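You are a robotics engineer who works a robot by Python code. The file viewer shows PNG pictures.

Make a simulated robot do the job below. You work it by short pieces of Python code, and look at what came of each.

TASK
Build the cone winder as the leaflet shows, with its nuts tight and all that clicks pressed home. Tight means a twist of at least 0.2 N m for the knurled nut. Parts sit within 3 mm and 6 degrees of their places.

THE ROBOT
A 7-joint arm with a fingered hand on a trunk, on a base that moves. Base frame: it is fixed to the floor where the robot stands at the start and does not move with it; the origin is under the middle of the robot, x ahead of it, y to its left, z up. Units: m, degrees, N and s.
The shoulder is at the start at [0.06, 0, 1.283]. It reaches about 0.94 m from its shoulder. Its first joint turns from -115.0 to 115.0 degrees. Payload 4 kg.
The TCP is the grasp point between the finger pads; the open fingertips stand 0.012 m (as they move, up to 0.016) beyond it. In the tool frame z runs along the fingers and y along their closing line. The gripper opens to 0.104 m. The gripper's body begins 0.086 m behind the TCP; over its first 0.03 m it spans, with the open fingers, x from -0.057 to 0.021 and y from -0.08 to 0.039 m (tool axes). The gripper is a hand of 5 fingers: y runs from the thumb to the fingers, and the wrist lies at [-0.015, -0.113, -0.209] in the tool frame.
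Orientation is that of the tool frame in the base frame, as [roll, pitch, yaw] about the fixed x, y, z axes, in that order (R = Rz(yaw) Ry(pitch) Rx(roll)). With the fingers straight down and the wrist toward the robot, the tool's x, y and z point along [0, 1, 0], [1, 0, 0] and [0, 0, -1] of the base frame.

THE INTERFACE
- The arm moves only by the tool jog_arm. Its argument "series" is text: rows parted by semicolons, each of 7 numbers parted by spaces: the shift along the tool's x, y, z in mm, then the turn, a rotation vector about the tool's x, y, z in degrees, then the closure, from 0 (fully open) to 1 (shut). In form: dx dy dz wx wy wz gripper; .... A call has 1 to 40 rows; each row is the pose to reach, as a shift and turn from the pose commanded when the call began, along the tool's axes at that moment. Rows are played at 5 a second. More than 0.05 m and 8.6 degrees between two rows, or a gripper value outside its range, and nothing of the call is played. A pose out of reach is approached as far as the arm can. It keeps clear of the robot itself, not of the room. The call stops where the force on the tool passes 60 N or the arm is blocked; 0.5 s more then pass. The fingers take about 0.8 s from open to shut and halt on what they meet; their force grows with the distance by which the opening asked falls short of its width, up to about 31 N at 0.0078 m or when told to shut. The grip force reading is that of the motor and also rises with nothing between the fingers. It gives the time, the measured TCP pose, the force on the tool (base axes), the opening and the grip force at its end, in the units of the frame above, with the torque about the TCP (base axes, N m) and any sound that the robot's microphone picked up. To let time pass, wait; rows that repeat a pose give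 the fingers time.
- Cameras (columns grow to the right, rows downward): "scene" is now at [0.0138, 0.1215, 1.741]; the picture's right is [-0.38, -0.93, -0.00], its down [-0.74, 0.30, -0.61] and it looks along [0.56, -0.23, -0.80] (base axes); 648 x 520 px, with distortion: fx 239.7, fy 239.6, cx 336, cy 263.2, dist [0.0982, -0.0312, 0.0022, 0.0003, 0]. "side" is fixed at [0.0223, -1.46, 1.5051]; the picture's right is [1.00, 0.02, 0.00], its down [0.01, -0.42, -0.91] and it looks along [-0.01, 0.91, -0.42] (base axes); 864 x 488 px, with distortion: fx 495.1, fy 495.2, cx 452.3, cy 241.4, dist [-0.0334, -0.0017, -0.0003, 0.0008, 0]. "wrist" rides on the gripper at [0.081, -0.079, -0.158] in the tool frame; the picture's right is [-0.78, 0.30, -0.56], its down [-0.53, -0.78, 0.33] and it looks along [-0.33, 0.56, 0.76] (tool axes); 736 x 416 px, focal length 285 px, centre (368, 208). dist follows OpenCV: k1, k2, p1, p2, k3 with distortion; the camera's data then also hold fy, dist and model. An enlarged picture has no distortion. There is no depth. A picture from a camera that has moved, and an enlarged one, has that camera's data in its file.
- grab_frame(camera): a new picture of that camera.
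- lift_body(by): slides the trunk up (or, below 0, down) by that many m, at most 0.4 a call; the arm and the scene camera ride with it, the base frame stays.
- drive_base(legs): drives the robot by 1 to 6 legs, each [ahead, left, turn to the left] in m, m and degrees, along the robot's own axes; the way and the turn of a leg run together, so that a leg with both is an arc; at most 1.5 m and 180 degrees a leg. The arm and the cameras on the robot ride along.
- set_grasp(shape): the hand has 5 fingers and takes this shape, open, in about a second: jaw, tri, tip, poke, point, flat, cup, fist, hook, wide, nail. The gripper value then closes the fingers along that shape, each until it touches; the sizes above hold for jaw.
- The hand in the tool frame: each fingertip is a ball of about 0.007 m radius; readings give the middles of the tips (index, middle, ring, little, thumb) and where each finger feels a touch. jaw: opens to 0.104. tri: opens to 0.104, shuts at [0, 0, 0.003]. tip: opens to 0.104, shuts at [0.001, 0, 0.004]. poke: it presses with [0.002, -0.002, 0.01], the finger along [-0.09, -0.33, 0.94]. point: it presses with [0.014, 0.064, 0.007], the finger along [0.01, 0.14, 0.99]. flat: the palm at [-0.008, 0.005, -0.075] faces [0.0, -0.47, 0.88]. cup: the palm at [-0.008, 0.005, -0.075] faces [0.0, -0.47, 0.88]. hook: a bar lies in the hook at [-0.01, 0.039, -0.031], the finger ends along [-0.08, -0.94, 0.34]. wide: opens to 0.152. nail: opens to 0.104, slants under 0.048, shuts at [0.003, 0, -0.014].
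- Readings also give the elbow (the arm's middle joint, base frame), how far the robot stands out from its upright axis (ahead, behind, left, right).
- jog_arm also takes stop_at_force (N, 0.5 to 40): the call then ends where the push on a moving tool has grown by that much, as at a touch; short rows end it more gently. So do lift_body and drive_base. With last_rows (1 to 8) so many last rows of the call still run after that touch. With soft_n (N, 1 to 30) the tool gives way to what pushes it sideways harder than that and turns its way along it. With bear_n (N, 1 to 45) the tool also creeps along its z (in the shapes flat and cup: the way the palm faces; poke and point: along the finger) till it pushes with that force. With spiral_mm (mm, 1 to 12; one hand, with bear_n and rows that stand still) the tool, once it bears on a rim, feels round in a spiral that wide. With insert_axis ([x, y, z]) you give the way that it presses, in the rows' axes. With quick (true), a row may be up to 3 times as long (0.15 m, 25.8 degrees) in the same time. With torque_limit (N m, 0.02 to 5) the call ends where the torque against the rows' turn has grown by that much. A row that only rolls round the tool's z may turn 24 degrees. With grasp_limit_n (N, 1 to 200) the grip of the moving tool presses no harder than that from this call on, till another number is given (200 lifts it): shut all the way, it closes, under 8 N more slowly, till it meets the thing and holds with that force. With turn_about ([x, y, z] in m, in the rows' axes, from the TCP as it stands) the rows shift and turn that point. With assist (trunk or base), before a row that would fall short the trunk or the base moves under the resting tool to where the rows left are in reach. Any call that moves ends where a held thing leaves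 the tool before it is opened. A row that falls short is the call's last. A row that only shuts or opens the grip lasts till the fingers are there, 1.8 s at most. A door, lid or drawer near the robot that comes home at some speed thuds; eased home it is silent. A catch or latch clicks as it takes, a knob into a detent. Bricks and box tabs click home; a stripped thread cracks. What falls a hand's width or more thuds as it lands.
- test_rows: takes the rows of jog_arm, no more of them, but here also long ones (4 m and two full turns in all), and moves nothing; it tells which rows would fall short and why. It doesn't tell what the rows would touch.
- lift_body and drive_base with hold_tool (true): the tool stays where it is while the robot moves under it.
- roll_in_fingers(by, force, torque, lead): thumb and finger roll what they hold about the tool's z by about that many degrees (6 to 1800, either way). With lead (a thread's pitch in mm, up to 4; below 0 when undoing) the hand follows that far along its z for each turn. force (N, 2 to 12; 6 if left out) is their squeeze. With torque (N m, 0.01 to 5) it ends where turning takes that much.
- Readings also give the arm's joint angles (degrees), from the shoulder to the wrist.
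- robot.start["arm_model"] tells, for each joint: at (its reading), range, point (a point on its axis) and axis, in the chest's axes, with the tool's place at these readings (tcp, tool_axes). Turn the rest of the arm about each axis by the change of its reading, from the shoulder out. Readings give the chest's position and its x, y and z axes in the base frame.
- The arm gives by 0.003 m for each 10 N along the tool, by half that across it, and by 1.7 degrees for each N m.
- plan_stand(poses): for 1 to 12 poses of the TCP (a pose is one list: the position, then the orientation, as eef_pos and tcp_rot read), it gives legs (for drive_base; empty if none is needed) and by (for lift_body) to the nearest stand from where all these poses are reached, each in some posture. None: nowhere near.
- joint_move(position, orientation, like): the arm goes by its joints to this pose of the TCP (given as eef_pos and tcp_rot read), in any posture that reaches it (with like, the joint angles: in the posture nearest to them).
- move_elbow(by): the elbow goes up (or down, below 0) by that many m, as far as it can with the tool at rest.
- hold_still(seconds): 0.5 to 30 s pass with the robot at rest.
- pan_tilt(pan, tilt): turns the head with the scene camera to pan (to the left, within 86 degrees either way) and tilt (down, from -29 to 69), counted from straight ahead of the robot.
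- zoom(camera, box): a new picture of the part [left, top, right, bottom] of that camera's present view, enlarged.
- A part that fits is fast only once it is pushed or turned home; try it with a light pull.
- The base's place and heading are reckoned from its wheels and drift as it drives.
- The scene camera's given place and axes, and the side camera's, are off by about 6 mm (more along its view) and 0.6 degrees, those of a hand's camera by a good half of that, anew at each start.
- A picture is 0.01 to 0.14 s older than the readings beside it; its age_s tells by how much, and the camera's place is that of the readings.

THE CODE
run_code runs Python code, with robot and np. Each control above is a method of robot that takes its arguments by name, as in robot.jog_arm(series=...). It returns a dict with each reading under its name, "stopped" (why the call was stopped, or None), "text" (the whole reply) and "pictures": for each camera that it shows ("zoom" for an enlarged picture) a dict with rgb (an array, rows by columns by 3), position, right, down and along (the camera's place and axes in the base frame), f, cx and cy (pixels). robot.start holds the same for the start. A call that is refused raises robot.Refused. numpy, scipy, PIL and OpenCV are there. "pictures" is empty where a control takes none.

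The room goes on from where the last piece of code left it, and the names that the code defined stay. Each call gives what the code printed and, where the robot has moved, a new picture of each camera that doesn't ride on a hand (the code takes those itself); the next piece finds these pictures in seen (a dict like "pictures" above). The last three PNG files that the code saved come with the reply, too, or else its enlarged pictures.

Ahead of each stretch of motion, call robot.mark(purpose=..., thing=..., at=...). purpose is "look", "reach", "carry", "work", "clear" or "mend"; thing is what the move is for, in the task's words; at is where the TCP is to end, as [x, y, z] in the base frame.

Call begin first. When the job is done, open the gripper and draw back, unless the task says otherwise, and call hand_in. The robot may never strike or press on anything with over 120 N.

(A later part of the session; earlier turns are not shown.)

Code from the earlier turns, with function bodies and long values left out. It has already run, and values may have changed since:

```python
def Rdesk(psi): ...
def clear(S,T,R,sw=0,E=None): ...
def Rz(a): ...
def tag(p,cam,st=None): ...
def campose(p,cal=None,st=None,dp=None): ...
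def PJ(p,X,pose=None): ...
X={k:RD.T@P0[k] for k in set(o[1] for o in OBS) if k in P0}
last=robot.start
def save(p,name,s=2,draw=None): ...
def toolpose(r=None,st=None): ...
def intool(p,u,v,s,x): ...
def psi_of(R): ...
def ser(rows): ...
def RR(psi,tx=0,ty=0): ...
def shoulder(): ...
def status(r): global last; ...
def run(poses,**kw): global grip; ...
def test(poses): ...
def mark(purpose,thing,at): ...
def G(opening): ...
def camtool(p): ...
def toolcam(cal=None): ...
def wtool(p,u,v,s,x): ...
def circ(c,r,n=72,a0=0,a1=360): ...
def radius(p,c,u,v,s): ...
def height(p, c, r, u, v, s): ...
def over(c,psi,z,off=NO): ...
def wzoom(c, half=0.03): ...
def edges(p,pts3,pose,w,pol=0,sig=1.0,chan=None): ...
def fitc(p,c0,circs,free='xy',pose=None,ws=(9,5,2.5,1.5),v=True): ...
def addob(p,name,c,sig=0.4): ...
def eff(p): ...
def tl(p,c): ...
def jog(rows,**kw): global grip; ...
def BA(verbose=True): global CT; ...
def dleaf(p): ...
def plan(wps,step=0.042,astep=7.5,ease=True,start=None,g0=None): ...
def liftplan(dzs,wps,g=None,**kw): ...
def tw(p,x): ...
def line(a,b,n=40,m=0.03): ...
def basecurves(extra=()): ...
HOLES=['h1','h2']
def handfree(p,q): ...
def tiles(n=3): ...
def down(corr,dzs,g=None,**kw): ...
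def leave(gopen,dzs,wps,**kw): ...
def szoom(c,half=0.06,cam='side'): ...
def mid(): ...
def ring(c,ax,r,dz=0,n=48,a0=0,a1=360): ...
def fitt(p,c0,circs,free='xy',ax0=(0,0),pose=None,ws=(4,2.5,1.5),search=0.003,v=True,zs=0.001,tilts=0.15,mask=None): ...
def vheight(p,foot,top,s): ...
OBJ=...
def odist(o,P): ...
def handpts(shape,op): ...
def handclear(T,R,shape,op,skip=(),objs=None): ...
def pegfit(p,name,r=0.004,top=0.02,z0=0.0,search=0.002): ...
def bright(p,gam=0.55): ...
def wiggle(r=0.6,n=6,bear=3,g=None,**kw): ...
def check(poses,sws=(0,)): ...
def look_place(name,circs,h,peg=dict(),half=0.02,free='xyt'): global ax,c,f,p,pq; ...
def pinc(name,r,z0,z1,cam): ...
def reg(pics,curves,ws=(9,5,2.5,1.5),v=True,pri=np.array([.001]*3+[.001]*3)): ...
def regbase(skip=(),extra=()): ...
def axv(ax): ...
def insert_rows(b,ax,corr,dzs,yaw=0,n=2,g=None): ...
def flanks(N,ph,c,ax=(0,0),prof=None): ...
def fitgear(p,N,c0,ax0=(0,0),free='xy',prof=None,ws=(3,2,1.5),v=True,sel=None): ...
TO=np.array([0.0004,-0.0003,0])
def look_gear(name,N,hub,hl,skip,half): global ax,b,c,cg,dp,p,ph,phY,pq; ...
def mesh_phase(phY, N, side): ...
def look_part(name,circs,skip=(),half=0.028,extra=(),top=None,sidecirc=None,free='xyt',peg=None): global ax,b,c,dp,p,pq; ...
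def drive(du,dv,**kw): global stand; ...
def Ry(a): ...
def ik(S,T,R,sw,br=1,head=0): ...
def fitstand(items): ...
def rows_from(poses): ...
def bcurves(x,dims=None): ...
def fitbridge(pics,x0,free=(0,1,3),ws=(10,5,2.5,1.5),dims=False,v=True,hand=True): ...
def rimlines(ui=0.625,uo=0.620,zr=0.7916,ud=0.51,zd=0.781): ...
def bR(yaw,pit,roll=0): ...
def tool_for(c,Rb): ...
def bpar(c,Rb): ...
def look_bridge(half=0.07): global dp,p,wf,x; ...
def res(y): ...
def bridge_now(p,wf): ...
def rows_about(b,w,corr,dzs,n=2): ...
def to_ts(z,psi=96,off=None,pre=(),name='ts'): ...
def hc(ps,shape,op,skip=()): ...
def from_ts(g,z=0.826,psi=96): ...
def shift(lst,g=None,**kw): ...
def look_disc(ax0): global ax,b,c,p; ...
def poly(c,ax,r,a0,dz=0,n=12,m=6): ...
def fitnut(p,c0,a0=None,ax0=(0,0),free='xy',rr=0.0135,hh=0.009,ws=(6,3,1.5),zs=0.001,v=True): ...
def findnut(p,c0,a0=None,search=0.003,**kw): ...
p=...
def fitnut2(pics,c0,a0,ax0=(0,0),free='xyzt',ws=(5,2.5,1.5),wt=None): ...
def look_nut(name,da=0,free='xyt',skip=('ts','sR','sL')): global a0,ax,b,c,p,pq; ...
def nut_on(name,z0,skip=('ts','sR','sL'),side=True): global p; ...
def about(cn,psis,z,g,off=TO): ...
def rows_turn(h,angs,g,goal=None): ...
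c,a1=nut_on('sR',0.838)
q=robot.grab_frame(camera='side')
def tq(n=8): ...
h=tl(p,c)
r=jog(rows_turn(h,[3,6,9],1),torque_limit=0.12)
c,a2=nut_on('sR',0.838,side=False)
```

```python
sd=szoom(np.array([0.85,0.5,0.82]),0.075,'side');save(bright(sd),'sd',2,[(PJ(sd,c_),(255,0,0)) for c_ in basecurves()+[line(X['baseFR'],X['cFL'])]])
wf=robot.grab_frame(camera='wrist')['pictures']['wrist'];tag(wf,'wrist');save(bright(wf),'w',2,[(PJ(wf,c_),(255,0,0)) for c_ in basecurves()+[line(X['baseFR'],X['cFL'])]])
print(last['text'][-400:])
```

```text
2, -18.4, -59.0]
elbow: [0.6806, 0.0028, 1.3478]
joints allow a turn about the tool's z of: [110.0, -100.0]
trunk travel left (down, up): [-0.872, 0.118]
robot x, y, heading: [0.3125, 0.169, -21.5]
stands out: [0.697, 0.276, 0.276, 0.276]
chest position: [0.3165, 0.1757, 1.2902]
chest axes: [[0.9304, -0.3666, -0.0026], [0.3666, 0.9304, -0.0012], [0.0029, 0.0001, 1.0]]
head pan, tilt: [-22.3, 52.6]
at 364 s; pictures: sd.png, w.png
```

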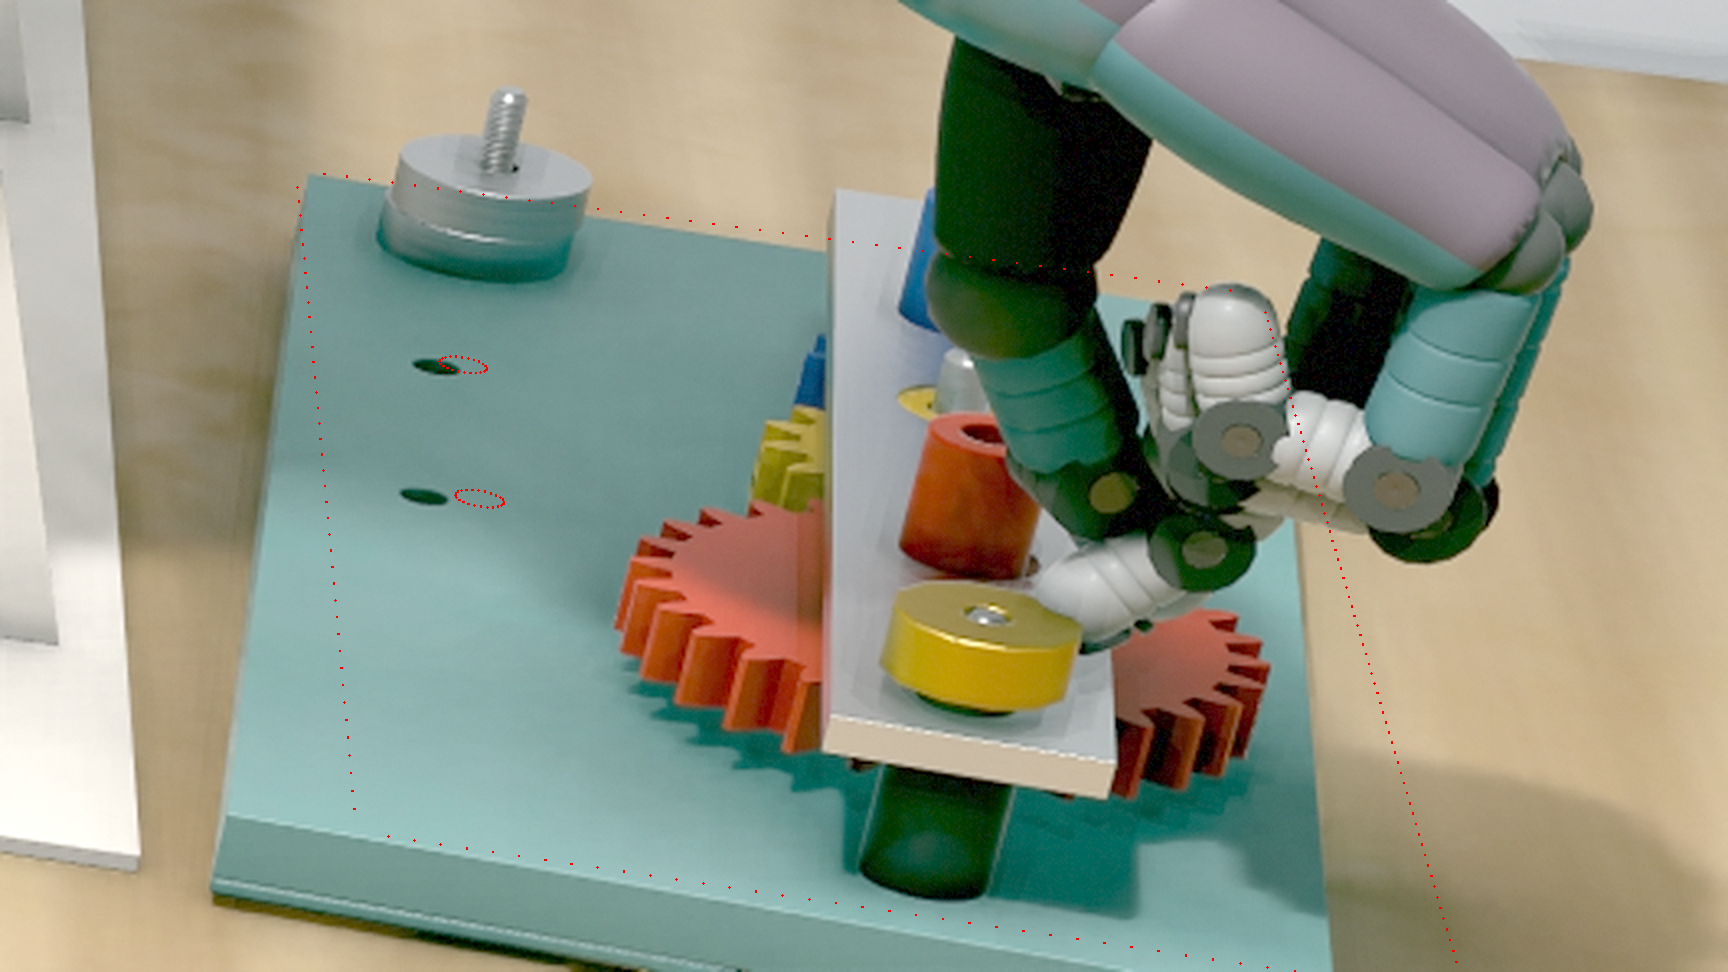

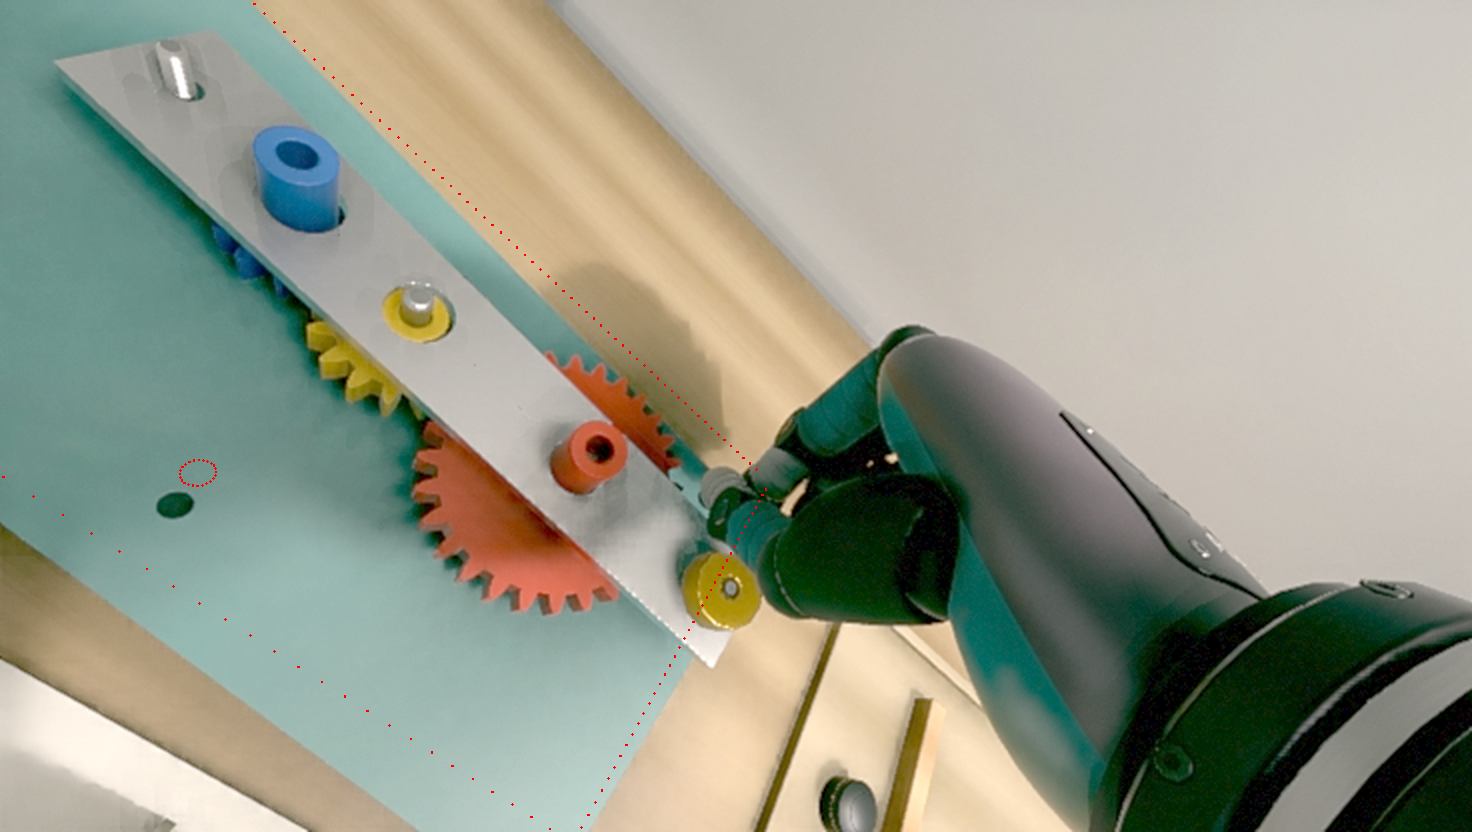

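```python
mark('mend','base',(0.858,0.407,0.856))
r=jog([[0,1.5,-6,0,0,0,1],[0,1,-13,0,0,-3,G(0.012)],[0,-4,-17,0,0,-8,G(0.03)],[0,-9,-18,0,0,-12,G(0.04)]],grasp_limit_n=10);print(r['fingertips'])
BASEK=['baseFR','baseBR','cFL','cBL','ts','tsT','h1','h2','sL','sLT','aB','aBT','aY','aYT','aR','aRT','sR','sRT']
X0={k:X[k].copy() for k in BASEK};OBJ0=dict(OBJ);PIV=np.array([0.84,0.54,0.0])
BP=np.zeros(3)
def bt(P,b): return (np.array(P)-PIV)@Rz(b[2]).T+PIV+[b[0],b[1],0]
def setbase(b):
    global BP
    BP=np.array(b,float)
    for k in BASEK: X[k]=bt(X0[k],b)
    for k in('hubB','hubR','gB','gR','gY','pY','sL','sR','ts','discs'):
        if k in OBJ: o=OBJ0[k];q=bt([o[1],o[2],0],b);OBJ[k]=('cyl',q[0],q[1],o[3],o[4])
def basemodel(): return [line(X0['cFL'],X0['cBL']),line(X0['cBL'],X0['baseBR'],70),line(X0['baseBR'],X0['baseFR'])]+[circ(X0[k],0.0036,24) for k in HOLES]
def fitbase(pics,b0,ws=(14,7,3,1.5),front=False,extra=()):
    b=np.array(b0,float);M=basemodel()+([line(X0['baseFR'],X0['cFL'],70)] if front else [])+list(extra)
    for w_ in ws:
        E=[]
        for q in pics:
            pose=campose(q)
            for m in M:
                cv_=bt(m,b)
                if ((cv_-pose[0])@pose[1][:,2]).min()<0.02: continue
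                e=edges(q,cv_,pose,w_);ok=e[2]&(e[3]>0.2)
                if q['cam']=='wrist': ok&=handfree(q,e[0])
                if ok.sum()>2: E.append((q,pose,m[ok],e[0][ok],e[1][ok]))
        s=least_squares(lambda y:np.concatenate([np.sum((PJ(q,bt(m,y),pose)-u_)*n,1) for q,pose,m,u_,n in E]),b,x_scale=[1e-4,1e-4,1e-3],loss='cauchy',f_scale=max(0.5,w_/5));b=s.x
    for q in pics: q['draw']=[(PJ(q,bt(m,b)),(0,255,0)) for m in M]
    print('base shift mm',np.round(b[:2]*1e3,2),'turn %.2f'%np.degrees(b[2]),'inl',int((np.abs(s.fun)<0.8).sum()),len(s.fun));return b
sd=szoom(np.array([0.85,0.5,0.81]),0.08,'side')
b=fitbase([sd],[-0.0085,-0.003,np.radians(-4)]);save(bright(sd),'sd',1.8,sd['draw'])
wf=robot.grab_frame(camera='wrist')['pictures']['wrist'];tag(wf,'wrist');b2=fitbase([wf,sd],b,ws=(5,3,1.5));save(bright(wf),'w',1.8,wf['draw'])
setbase(b2);print(X['sR']-X0['sR'],X['ts']-X0['ts'])
c,a3=nut_on('sR',0.838,side=False);print('vertex in the base frame',(a3-np.degrees(BP[2]))%30,'before',a1)
```

```text
t365.0 stop=stopped in row 1: the held thing left the tool; the commanded pose is now the measured one TCP [0.8741 0.4126 0.8386] psi 10.1 tilt [0.1 0.3] F [ 2.8 -0.3 -0.6] tq [-0.05, -0.01, 0.03] open 0.0043 gf 19.4
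   q [4.3, 80.3, 22.6, 77.8, 39.2, -18.5, -59.1] elbow [0.627 0.255 1.35 ] chest z 1.2902 L 0.546 leaf 0.018 shelf 0.085 cam 0.073 tips [0.0039, -0.0039, -0.002] [0.013, 0.011, -0.0044]
    {"joints allow a turn about the tool's z of": [110.0, -100.0], 'stopped in row 1': 'the held thing left the tool; the commanded pose is now the measured one'}
[[0.0039, -0.0039, -0.002], [-0.0095, -0.0041, -0.0511], [-0.0243, -0.0063, -0.0586], [-0.0349, -0.0091, -0.0643], [0.013, 0.011, -0.0044]]
base shift mm [-8.3  -5.58] turn -3.76 inl 155 160
base shift mm [-8.33 -5.47] turn -3.73 inl 174 208
[-0.0168 -0.0074  0.    ] [-0.0004 -0.0036  0.    ]
reg dp [ 0.87 -1.14  0.09] [ 0.012  0.007 -0.015] n 63 inl 63 med 0.01
nut top z 0.8383 vertex 6.5  off axis mm [-0.04 -0.04] in tool [-0.0049 -0.018   0.0013]
vertex in the base frame 10.21420301288286 before 16.172840449797853
at 365 s; pictures: scene, side, sd.png, w.png, a.png
```

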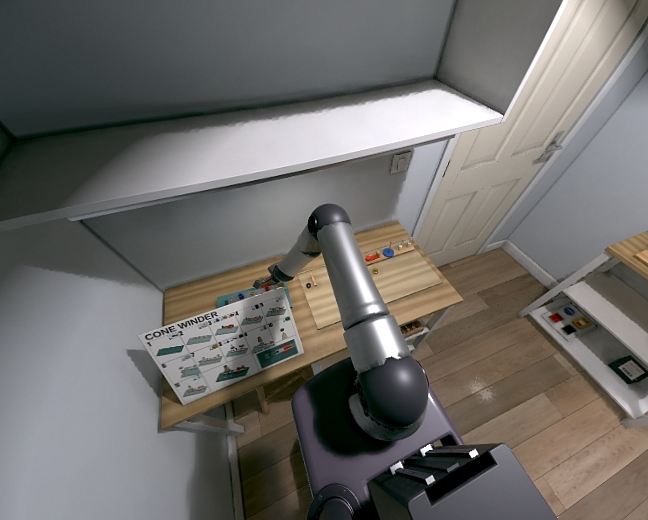

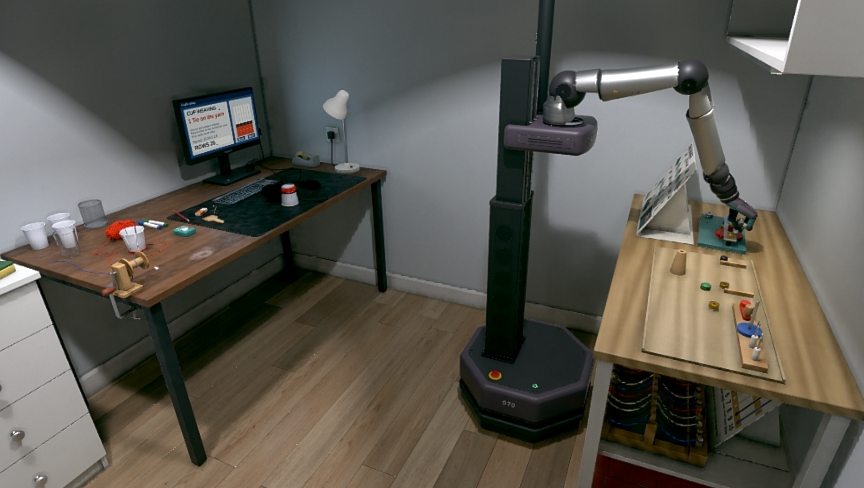

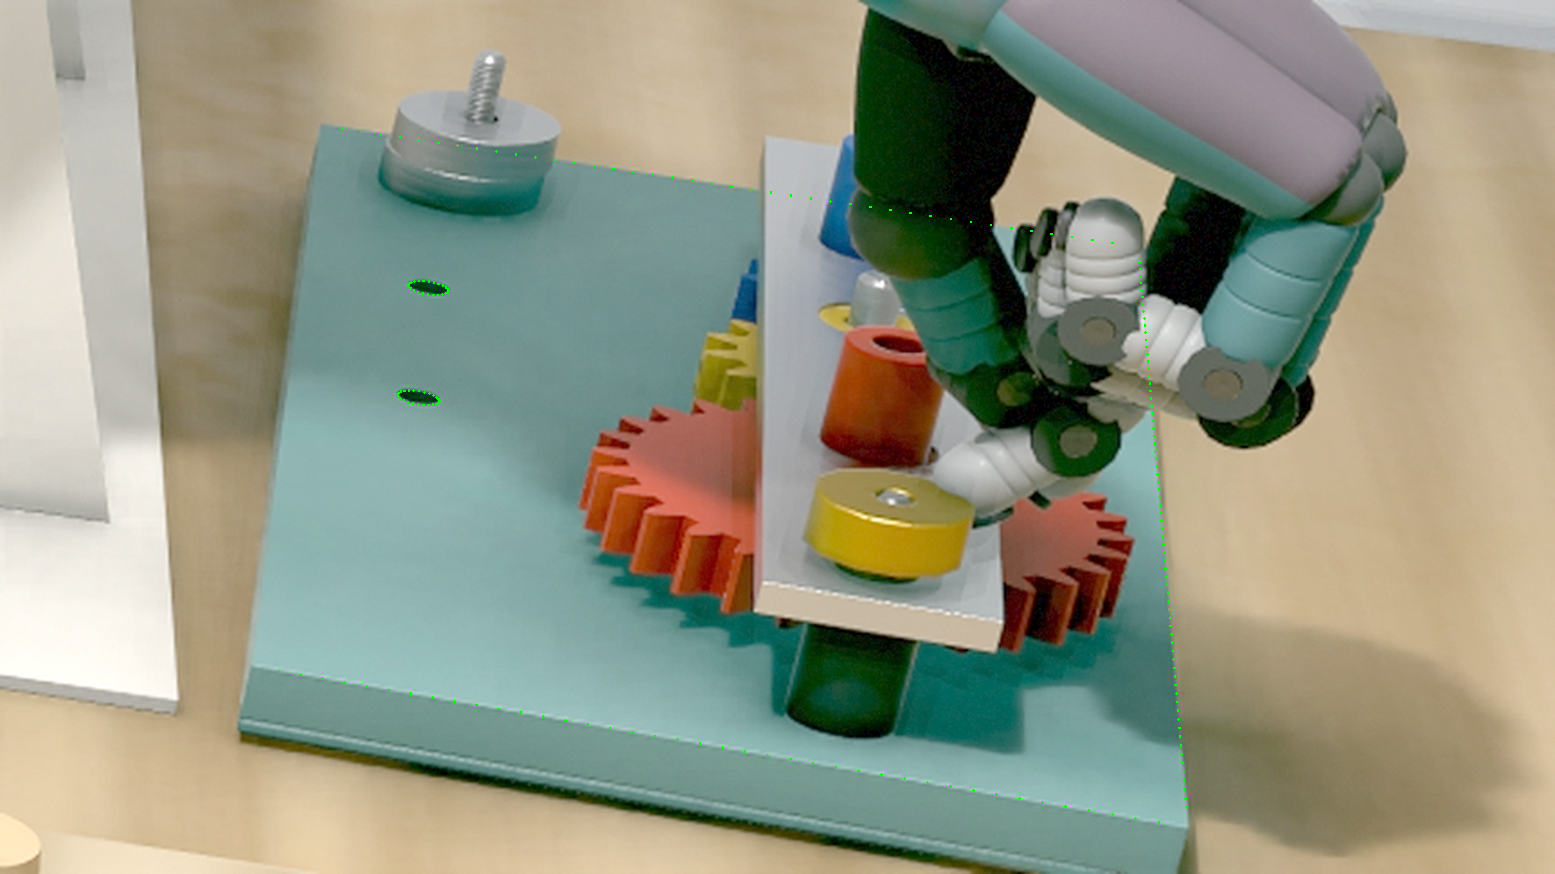

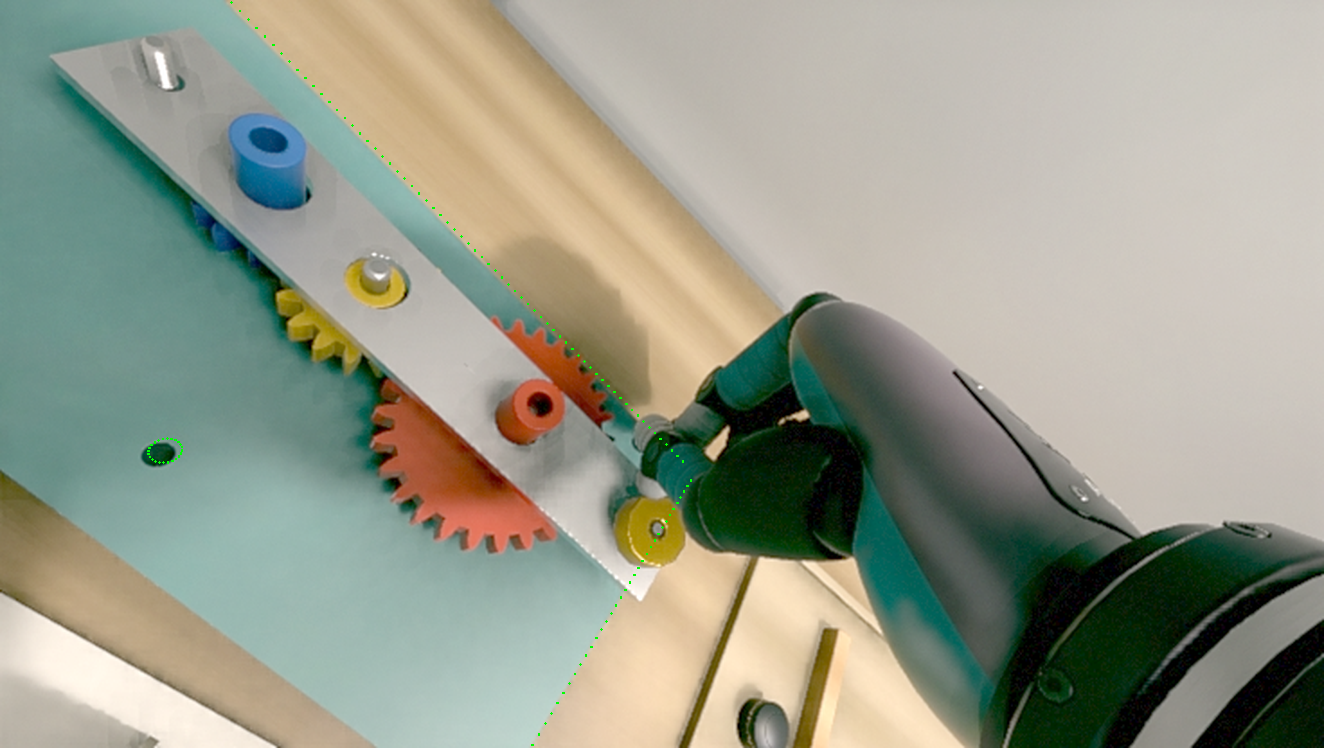

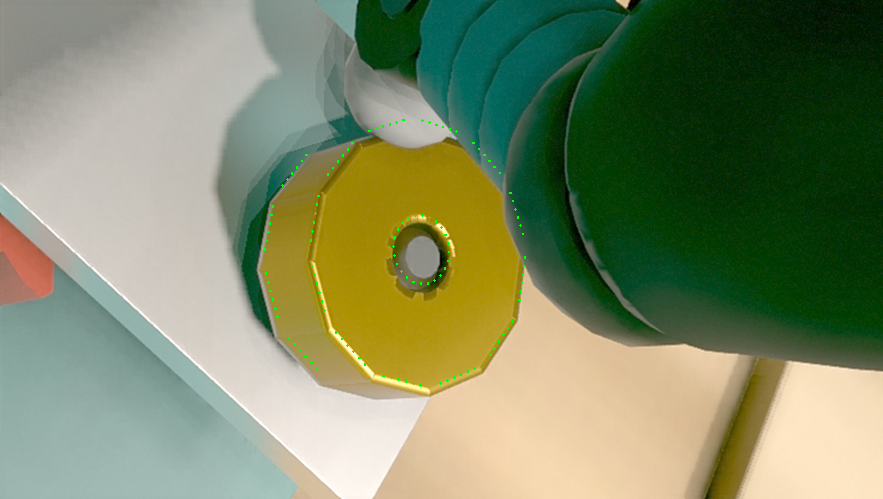

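```python
T,R=toolpose();t=over(X['sR'],45,0.856,TO)
ps=plan([(T[0]+0.001,T[1],0.851,11,G(0.012)),(T[0]-0.004,T[1]-0.002,0.857,24,G(0.03)),(*t,G(0.042))],step=0.012,astep=7)
check(ps,(0,30));r=run(ps);print(r['fingertips'])
c,a3=nut_on('sR',0.838,side=False);print('vertex in the base frame',(a3-np.degrees(BP[2]))%30,'before',a1)
c_,ax_,a_=findnut(p,c,None);print((a_-np.degrees(BP[2]))%30,(c_-c)*1e3);save(bright(p),'a',1.5,p['draw'])
```

```text
sw 0 rows 8 Lmax 0.551  forearm-leaflet 0.018  shelf 0.075  cam 0.030
sw 30 rows 8 Lmax 0.551  forearm-leaflet 0.019  shelf 0.084  cam 0.030
t367.1 stop=None TCP [0.8583 0.4032 0.8561] psi 44.9 tilt [ 0.  -0.1] F [0.  0.  0.4] tq [-0.01, -0.01, 0.0] open 0.0405 gf 0.0
   q [17.2, 81.7, 31.7, 76.3, 12.5, 4.1, -74.7] elbow [0.613 0.177 1.342] chest z 1.2908 L 0.553 leaf 0.075 shelf 0.099 cam 0.031 tips [0.0002, 0.0283, 0.0043] [0.0, -0.029, 0.0034]
    {"joints allow a turn about the tool's z of": [160.0, -80.0]}
[[0.0002, 0.0283, 0.0043], [-0.0087, -0.0038, -0.0479], [-0.0247, -0.0071, -0.0557], [-0.0369, -0.0093, -0.0623], [0.0, -0.029, 0.0034]]
reg dp [-0.05  0.19  0.5 ] [-0.003 -0.014 -0.061] n 161 inl 160 med 0.24
nut top z 0.8370 vertex 6.2  off axis mm [-0.01 -0.21] in tool [0.0031 0.0005 0.0186]
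vertex in the base frame 9.932969683037268 before 16.172840449797853
nut [0.8569 0.4031 0.837 ] tilt [0. 0.] vertex at 6.3 r,h,hole [0.013  0.0092 0.0033] inl 114 116
10.058099984624722 [-0.0035 -0.0091  0.    ]
at 367 s; pictures: scene, side, a.png
```

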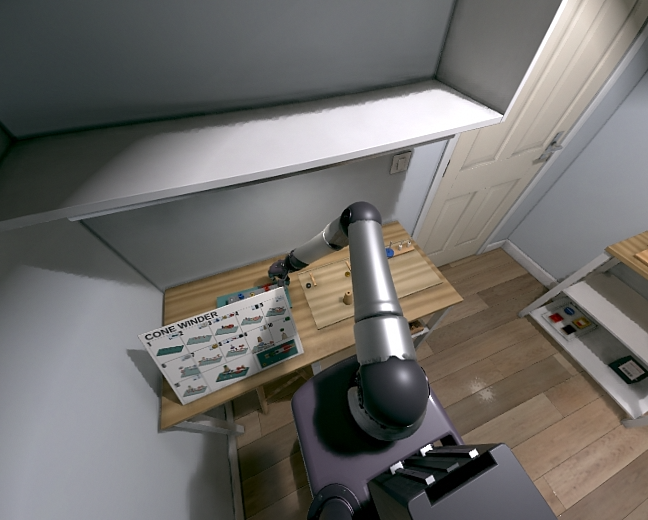

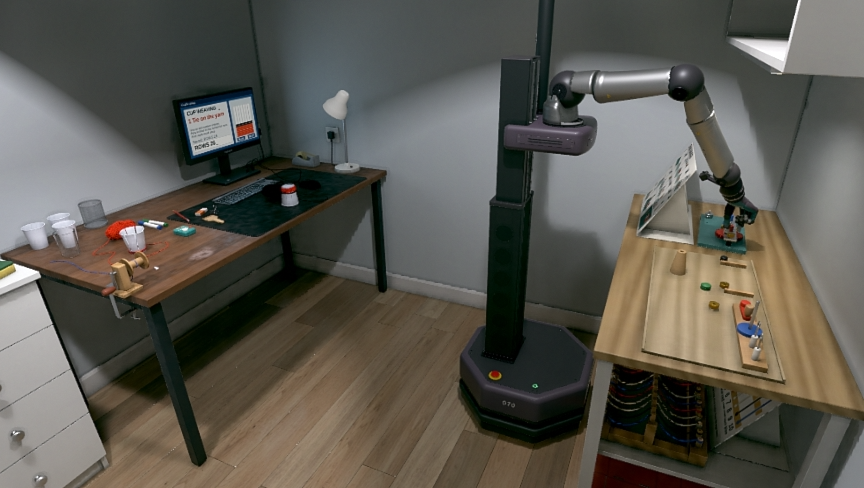

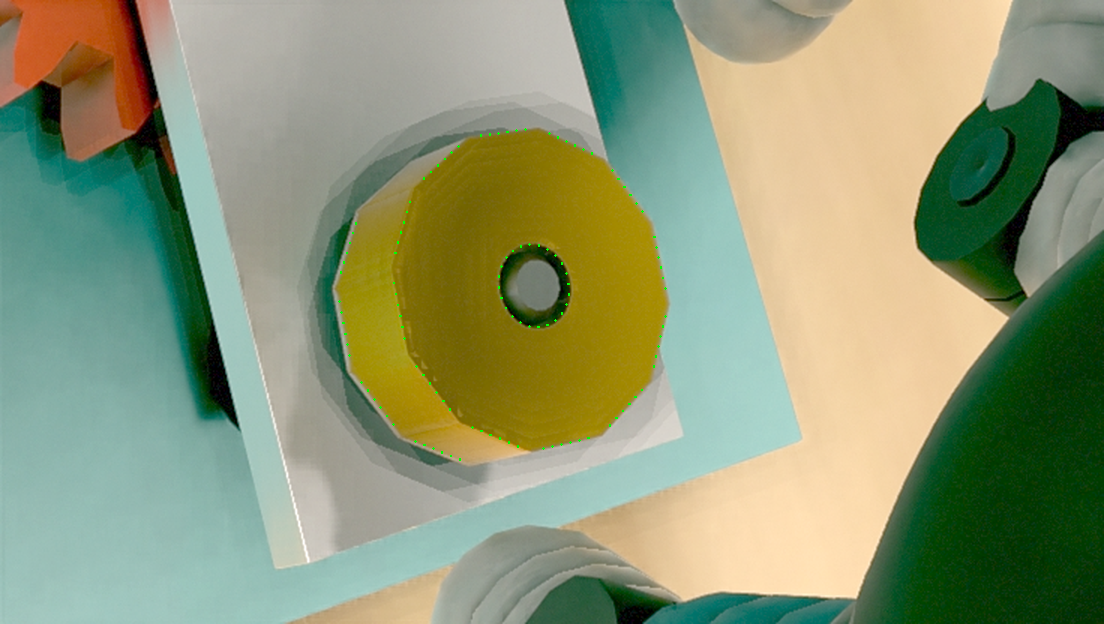

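```python
g=G(0.036)
r=jog([[2,0.5,6,0,0,2,g],[2.7,0.9,13,0,0,4,g],[2.7,0.9,17.7,0,0,5,g]],stop_at_force=3)
r=jog([[0,0,0,0,0,0,1]],grasp_limit_n=10)
c,a3=nut_on('sR',0.838,side=False)
d=(X0['sR']-X['sR'])[:2]*1e3;print(d)
mark('mend','base',over(X0['sR'],40,0.838,TO))
T,R=toolpose()
r=jog([np.r_[R.T@np.array([d[0]*s_*1.05,d[1]*s_*1.05,0]),0,0,-3.7*s_,1] for s_ in(0.12,0.3,0.5,0.7,0.88,1)],stop_at_force=15)
sd=szoom(np.array([0.85,0.5,0.81]),0.08,'side')
b=fitbase([sd],[0,0,0]);save(bright(sd),'sd',1.5,sd['draw']);setbase(b);print(X['sR']-X0['sR'],X['ts']-X0['ts'],X['h2']-X0['h2'])
```

```text
t368.5 stop=None TCP [0.857  0.403  0.8389] psi 40.1 tilt [0.1 0. ] F [-0.3 -0.3 -0.2] tq [-0.03, 0.03, 0.05] open 0.0366 gf 0.0
   q [16.1, 83.6, 31.0, 76.2, 14.2, -0.4, -72.4] elbow [0.619 0.183 1.328] chest z 1.2908 L 0.553 leaf 0.065 shelf 0.102 cam 0.039 tips [0.0, 0.0252, 0.0037] [0.0004, -0.0251, 0.0028]
    {"joints allow a turn about the tool's z of": [160.0, -90.0]}
t370.7 stop=None TCP [0.8574 0.4029 0.8391] psi 39.9 tilt [ 0.1 -0.1] F [-0.2 -1.1  1.3] tq [0.05, -0.03, -0.02] open 0.0169 gf 9.9
   q [16.1, 83.6, 31.0, 76.1, 14.3, -0.5, -72.4] elbow [0.619 0.183 1.328] chest z 1.2908 L 0.553 leaf 0.065 shelf 0.102 cam 0.039 tips [0.0009, 0.0172, 0.004] [0.0007, -0.0181, 0.0031]
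    {'mean force': [0.09, -0.4, 0.92], 'touch': [[0.0023, 0.012, 0.005], None, None, None, [0.0007, -0.0133, 0.0027]], "joints allow a turn about the tool's z of": [160.0, -90.0]}
reg dp [ 1.47 -0.26 -0.03] [ 0.007 -0.009  0.01 ] n 137 inl 137 med 0.02
nut top z 0.8377 vertex 6.7  off axis mm [-0.03 -0.18] in tool [ 0.0013 -0.0003  0.0006]
[16.8139  7.393 ]
t372.5 stop=None TCP [0.8723 0.4133 0.8379] psi 43.6 tilt [0.3 0.1] F [-3.6 -4.2  1.9] tq [-0.04, 0.08, 0.0] open 0.0162 gf 10.4
   q [13.7, 84.7, 30.1, 70.6, 13.3, 5.1, -72.7] elbow [0.62  0.196 1.321] chest z 1.2904 L 0.574 leaf 0.075 shelf 0.105 cam 0.052 tips [0.0004, 0.0071, 0.0026] [-0.0012, -0.0198, 0.0038]
    {'touch': [[0.0015, 0.0061, 0.002], None, None, None, [-0.0004, -0.0184, 0.0037]], "joints allow a turn about the tool's z of": [150.0, -70.0]}
base shift mm [-2.76 -2.16] turn -1.33 inl 152 162
[-0.0058 -0.0029  0.    ] [ 0.0001 -0.0015  0.    ] [-0.0028 -0.0013  0.    ]
at 373 s; pictures: scene, side, a.png, sd.png
```

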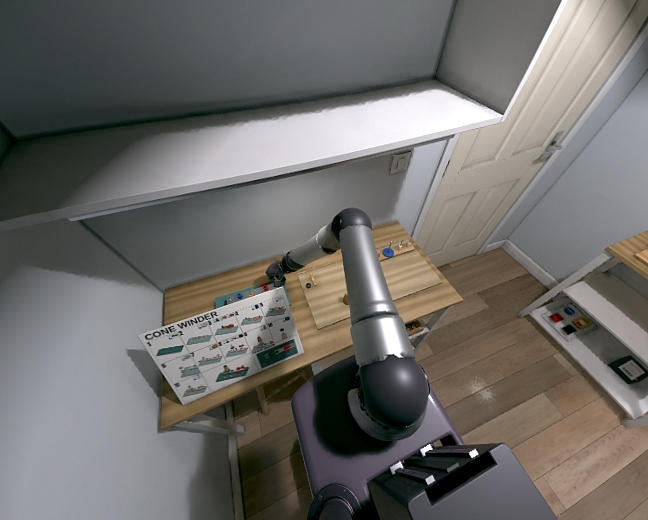

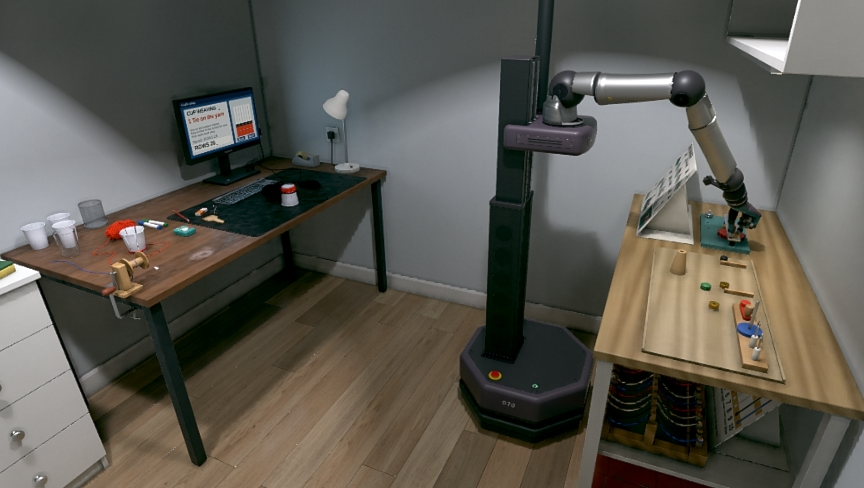

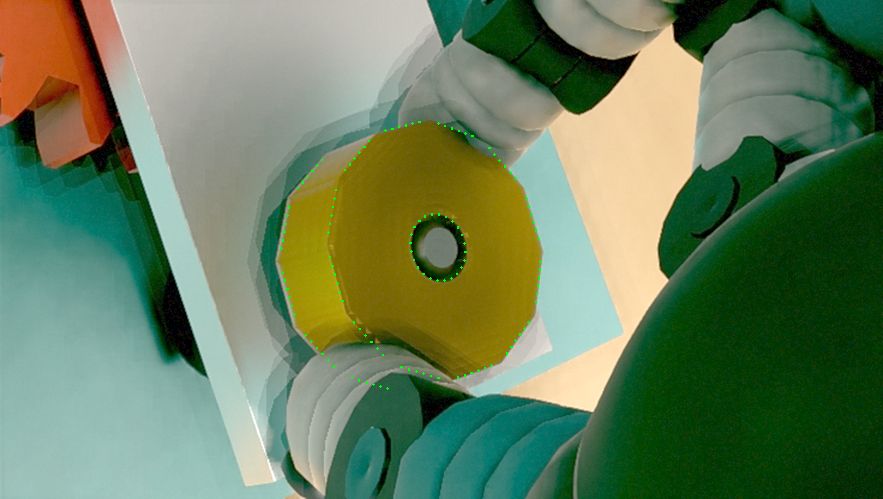

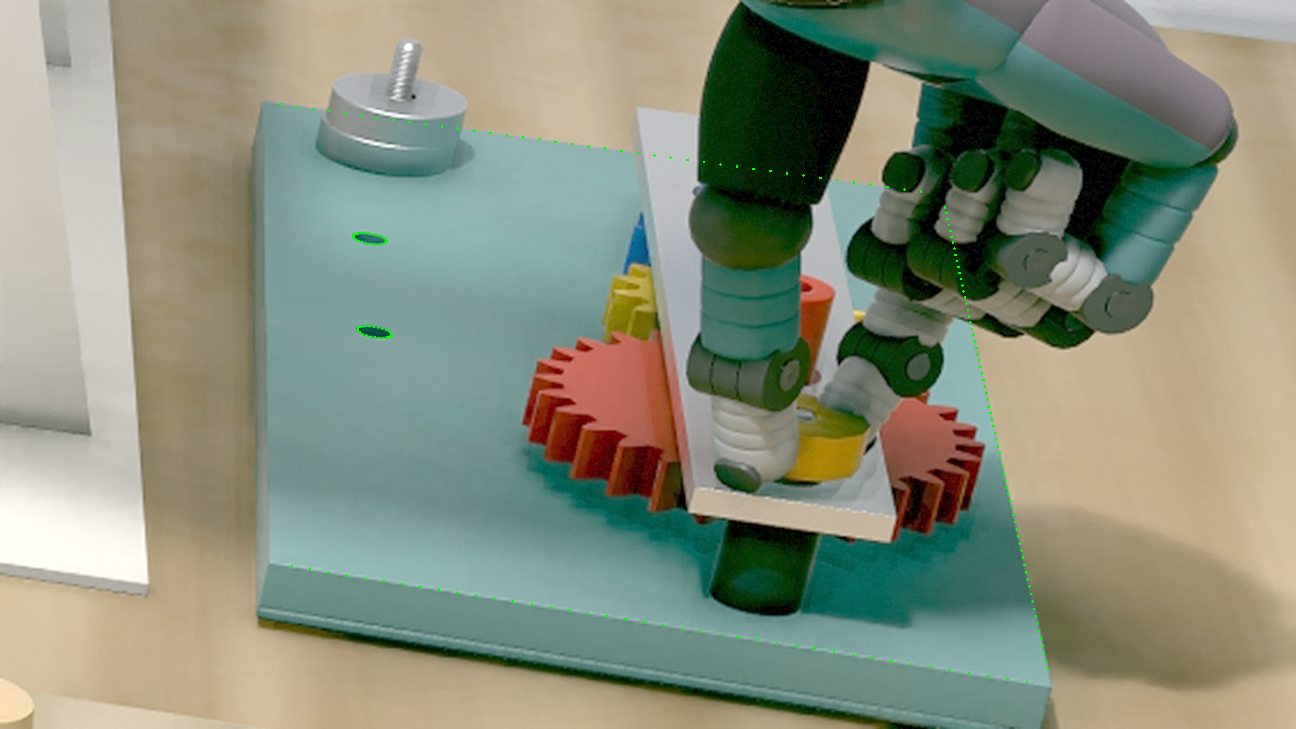

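```python
r=shift([(2.2,1.1,0),(4.4,2.2,0),(6,3,0)],stop_at_force=12)
mark('clear','knurled nut',over(X0['sR'],44,0.86,TO))
r=jog([[0,-3,0,0,0,0,G(0.036)],[0,-6,-1,0,0,0,G(0.04)]])
sd=szoom(np.array([0.85,0.5,0.81]),0.08,'side')
b=fitbase([sd],[0,0,0]);save(bright(sd),'sd',1.5,sd['draw']);setbase(b);print(X['sR']-X0['sR'],X['ts']-X0['ts'],X['h2']-X0['h2'])
c,a3=nut_on('sR',0.838,side=False);print('vertex in the base frame',(a3-np.degrees(BP[2]))%30)
s=szoom(X['leafTR'],0.03,'side');save(s,'lf',1,[(PJ(s,circ(X['leafTR'],0.001,10)),(255,0,0))])
```

```text
t373.6 stop=None TCP [0.8774 0.415  0.8379] psi 43.6 tilt [0.3 0.2] F [-5.3 -4.6  1.9] tq [0.0, 0.08, 0.0] open 0.0162 gf 10.4
   q [12.9, 85.0, 29.7, 68.9, 13.5, 6.1, -72.2] elbow [0.625 0.201 1.321] chest z 1.2904 L 0.579 leaf 0.078 shelf 0.100 cam 0.057 tips [0.0024, 0.0077, 0.0016] [-0.0012, -0.0198, 0.0038]
    {'touch': [[0.0005, 0.0057, 0.0018], None, None, None, [-0.0011, -0.0188, 0.0035]], "joints allow a turn about the tool's z of": [140.0, -70.0]}
t375.1 stop=None TCP [0.8757 0.4129 0.8401] psi 43.6 tilt [-0. -0.] F [-0.3 -1.5 -0.2] tq [-0.01, 0.02, 0.0] open 0.0386 gf 0.1
   q [13.9, 84.7, 30.3, 70.2, 13.1, 5.3, -72.7] elbow [0.622 0.195 1.321] chest z 1.2906 L 0.574 leaf 0.078 shelf 0.103 cam 0.054 tips [0.0006, 0.0267, 0.0043] [-0.0009, -0.0287, 0.0035]
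    {"joints allow a turn about the tool's z of": [150.0, -70.0]}
base shift mm [ 0.15 -0.46] turn -0.03 inl 154 161
[ 0.0001 -0.0005  0.    ] [ 0.0002 -0.0004  0.    ] [ 0.0002 -0.0004  0.    ]
reg dp [ 0.23 -0.48  0.69] [ 0.003 -0.022  0.004] n 136 inl 135 med 0.24
nut top z 0.8375 vertex 27.0  off axis mm [-0.02 -0.23] in tool [ 0.0013 -0.0025  0.0015]
vertex in the base frame 27.05117867552186
at 375 s; pictures: scene, side, sd.png, a.png, lf.png
```

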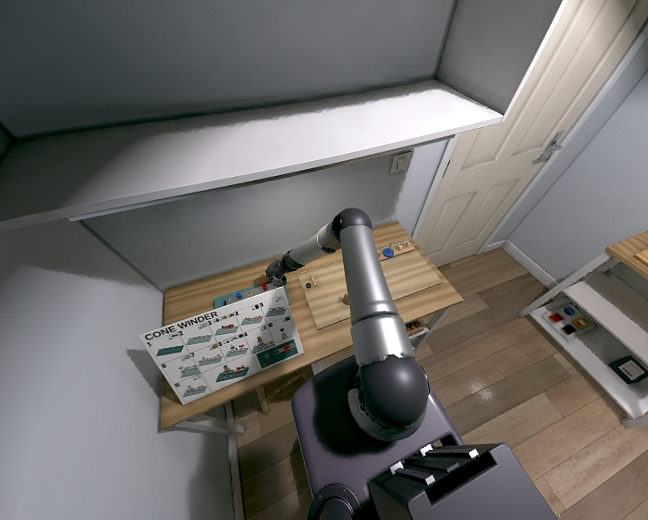

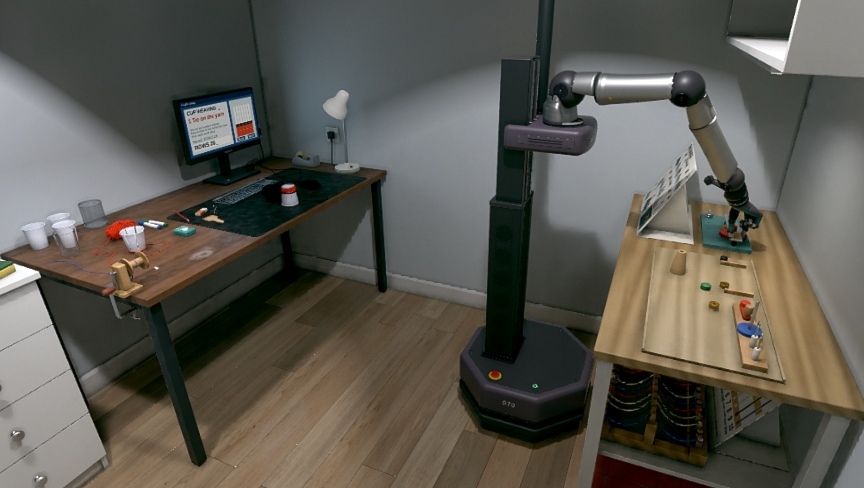

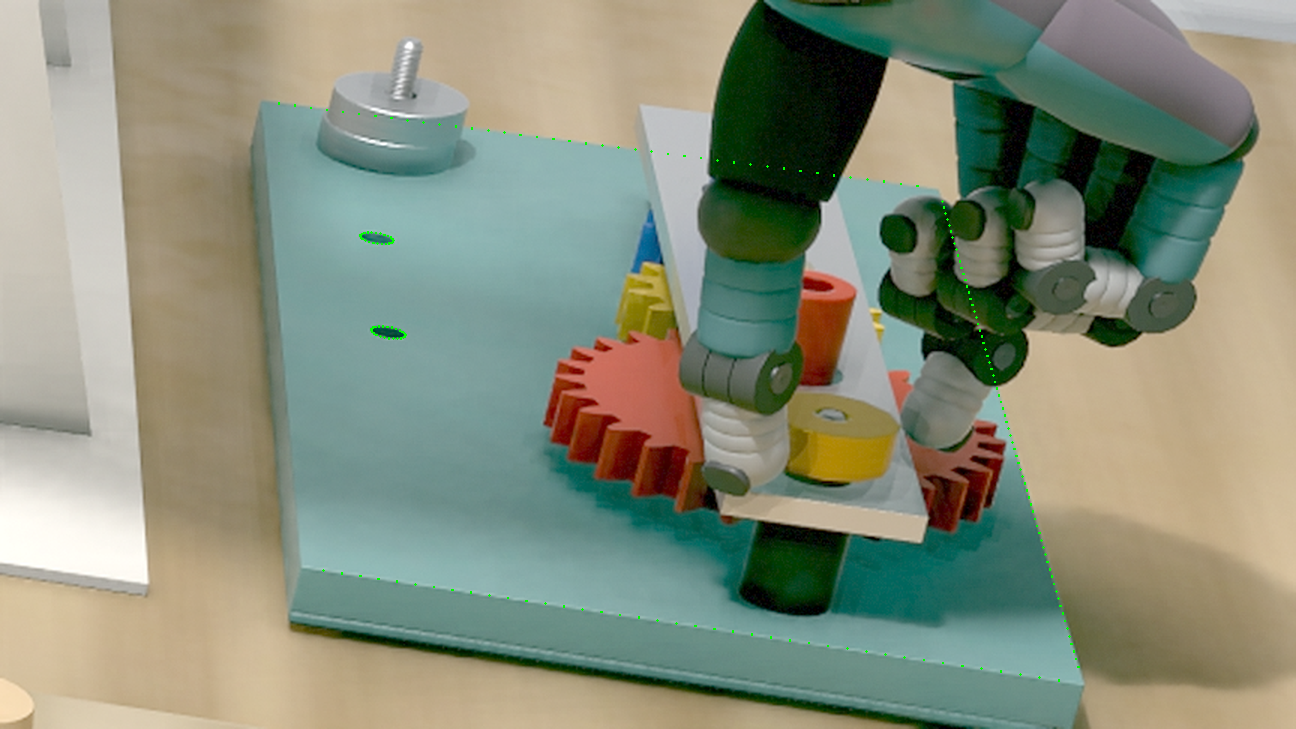

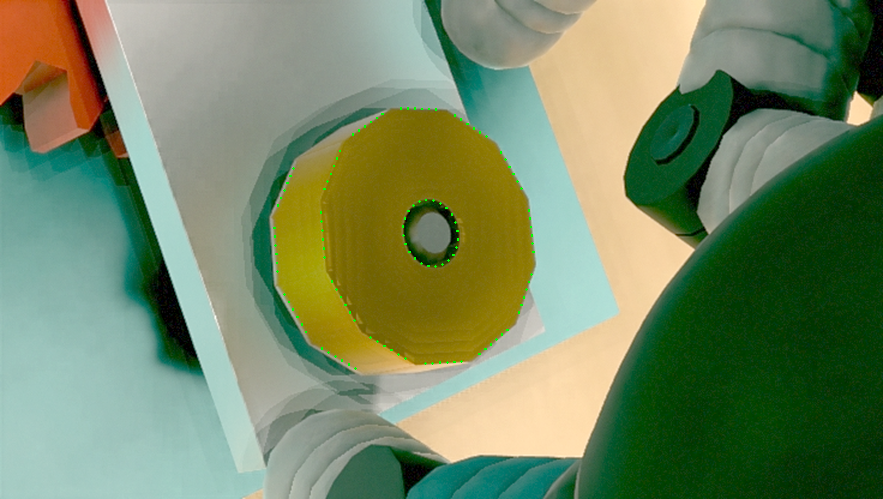

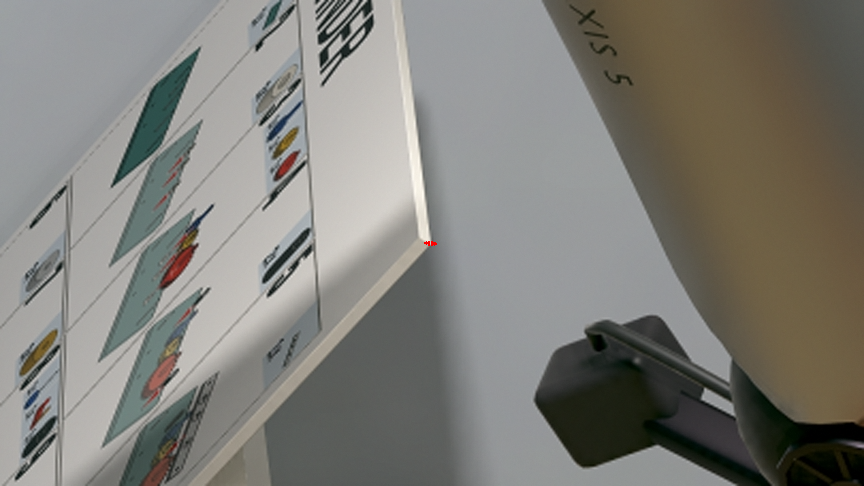

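```python
def pre(ps,shape,op,skip=(),sws=(0,30),lim=(0.010,0.036)):
    S=shoulder();a=np.array([clear(S,t,R_,sw) for t,R_,g in ps for sw in sws]);hh=min(handclear(t,R_,shape,op,skip)[0] for t,R_,g in ps)
    print('rows',len(ps),'Lmax %.3f leaf %.3f shelf %.3f cam %.3f'%(np.nanmax(a[:,0]),np.nanmin(a[:,1]),np.nanmin(a[:,2]),np.nanmin(a[:,3])),'hand',hh)
    assert np.nanmin(a[:,1])>lim[0] and np.nanmin(a[:,3])>lim[1] and np.nanmin(a[:,2])>0.03 and hh[0]>0,'too near'
    r=robot.test_rows(series=ser(rows_from(ps)));assert r['text'].startswith('every row'),r['text']
g=G(0.042);t=over(X['sR'],72,0.859,TO)
ps=liftplan([0.008],[(*t,G(0.06))],g=g,astep=7.5);pre(ps,'tip',0.042,skip=('sR',))
mark('mend','knurled nut',over(X['sR'],72,0.8385,TO))
r=run(ps)
r=robot.set_grasp(shape='tri');grip=0;status(r)
c,a3=nut_on('sR',0.838,side=False);h=tl(p,c)
g=G(0.036);a=[(h[0]-0.0)*1e3,(h[1]+0.0015)*1e3];dz=h[2]*1e3-0.5
r=jog([[a[0]/2,a[1]/2,2,0,0,0,G(0.06)],[*a,6,0,0,0,g],[*a,dz-7,0,0,0,g],[*a,dz-2,0,0,0,g],[*a,dz,0,0,0,g]],stop_at_force=3);print(r['fingertips'])
c,a3=nut_on('sR',0.838)
```

```text
rows 7 Lmax 0.611 leaf 0.075 shelf 0.079 cam 0.049 hand (np.float64(12.1), 'bridge', 'index')
t377.1 stop=None TCP [0.8747 0.4096 0.8589] psi 72.1 tilt [ 0.1 -0.2] F [ 0.5 -1.  -0.2] tq [0.02, -0.01, 0.02] open 0.0604 gf 0.0
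   q [15.3, 86.1, 33.3, 59.6, 6.9, 31.9, -91.5] elbow [0.62  0.183 1.308] chest z 1.2858 L 0.609 leaf 0.129 shelf 0.111 cam 0.071 tips [0.0001, 0.0361, 0.0042] [0.0, -0.0376, 0.0036]
    {"joints allow a turn about the tool's z of": [180.0, -50.0]}
t378.0 stop=None TCP [0.8746 0.4097 0.8586] psi 72.2 tilt [ 0.1 -0.1] F [-0.9 -0.   0.1] tq [0.03, 0.02, 0.01] open 0.0959 gf 0.0
   q [15.3, 86.1, 33.3, 59.5, 6.8, 31.9, -91.5] elbow [0.621 0.188 1.307] chest z 1.2858 L 0.609 leaf 0.129 shelf 0.111 cam 0.071 tips [0.0081, 0.056, 0.0033] [0.0004, -0.0591, 0.0018]
reg dp [0.62 0.82 0.14] [-0.005  0.01  -0.027] n 153 inl 151 med 0.24
nut top z 0.8375 vertex 26.8  off axis mm [-0.  0.] in tool [0.0024 0.0023 0.0208]
t383.0 stop=None TCP [0.8724 0.4129 0.8387] psi 72.2 tilt [ 0.1 -0.1] F [-0.6 -0.8 -0.4] tq [-0.02, -0.02, 0.0] open 0.0352 gf 0.0
   q [14.5, 89.0, 33.4, 57.4, 6.6, 31.3, -92.3] elbow [0.623 0.195 1.292] chest z 1.2858 L 0.615 leaf 0.120 shelf 0.120 cam 0.075 tips [0.0085, 0.0244, 0.0035] [0.0001, -0.0217, 0.0023]
    {"joints allow a turn about the tool's z of": [180.0, -40.0]}
[[0.0085, 0.0244, 0.0035], [-0.0088, 0.0263, 0.0029], [-0.0256, -0.0065, -0.0556], [-0.036, -0.0083, -0.0618], [0.0001, -0.0217, 0.0023]]
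reg dp [ 0.21  0.14 -0.08] [-0.013 -0.014 -0.013] n 147 inl 146 med 0.25
nut top z 0.8375 vertex 27.0  off axis mm [ 0.02 -0.04] in tool [-0.0005 -0.0016  0.0006]
at 383 s; pictures: scene, side, a.png, b.png
```

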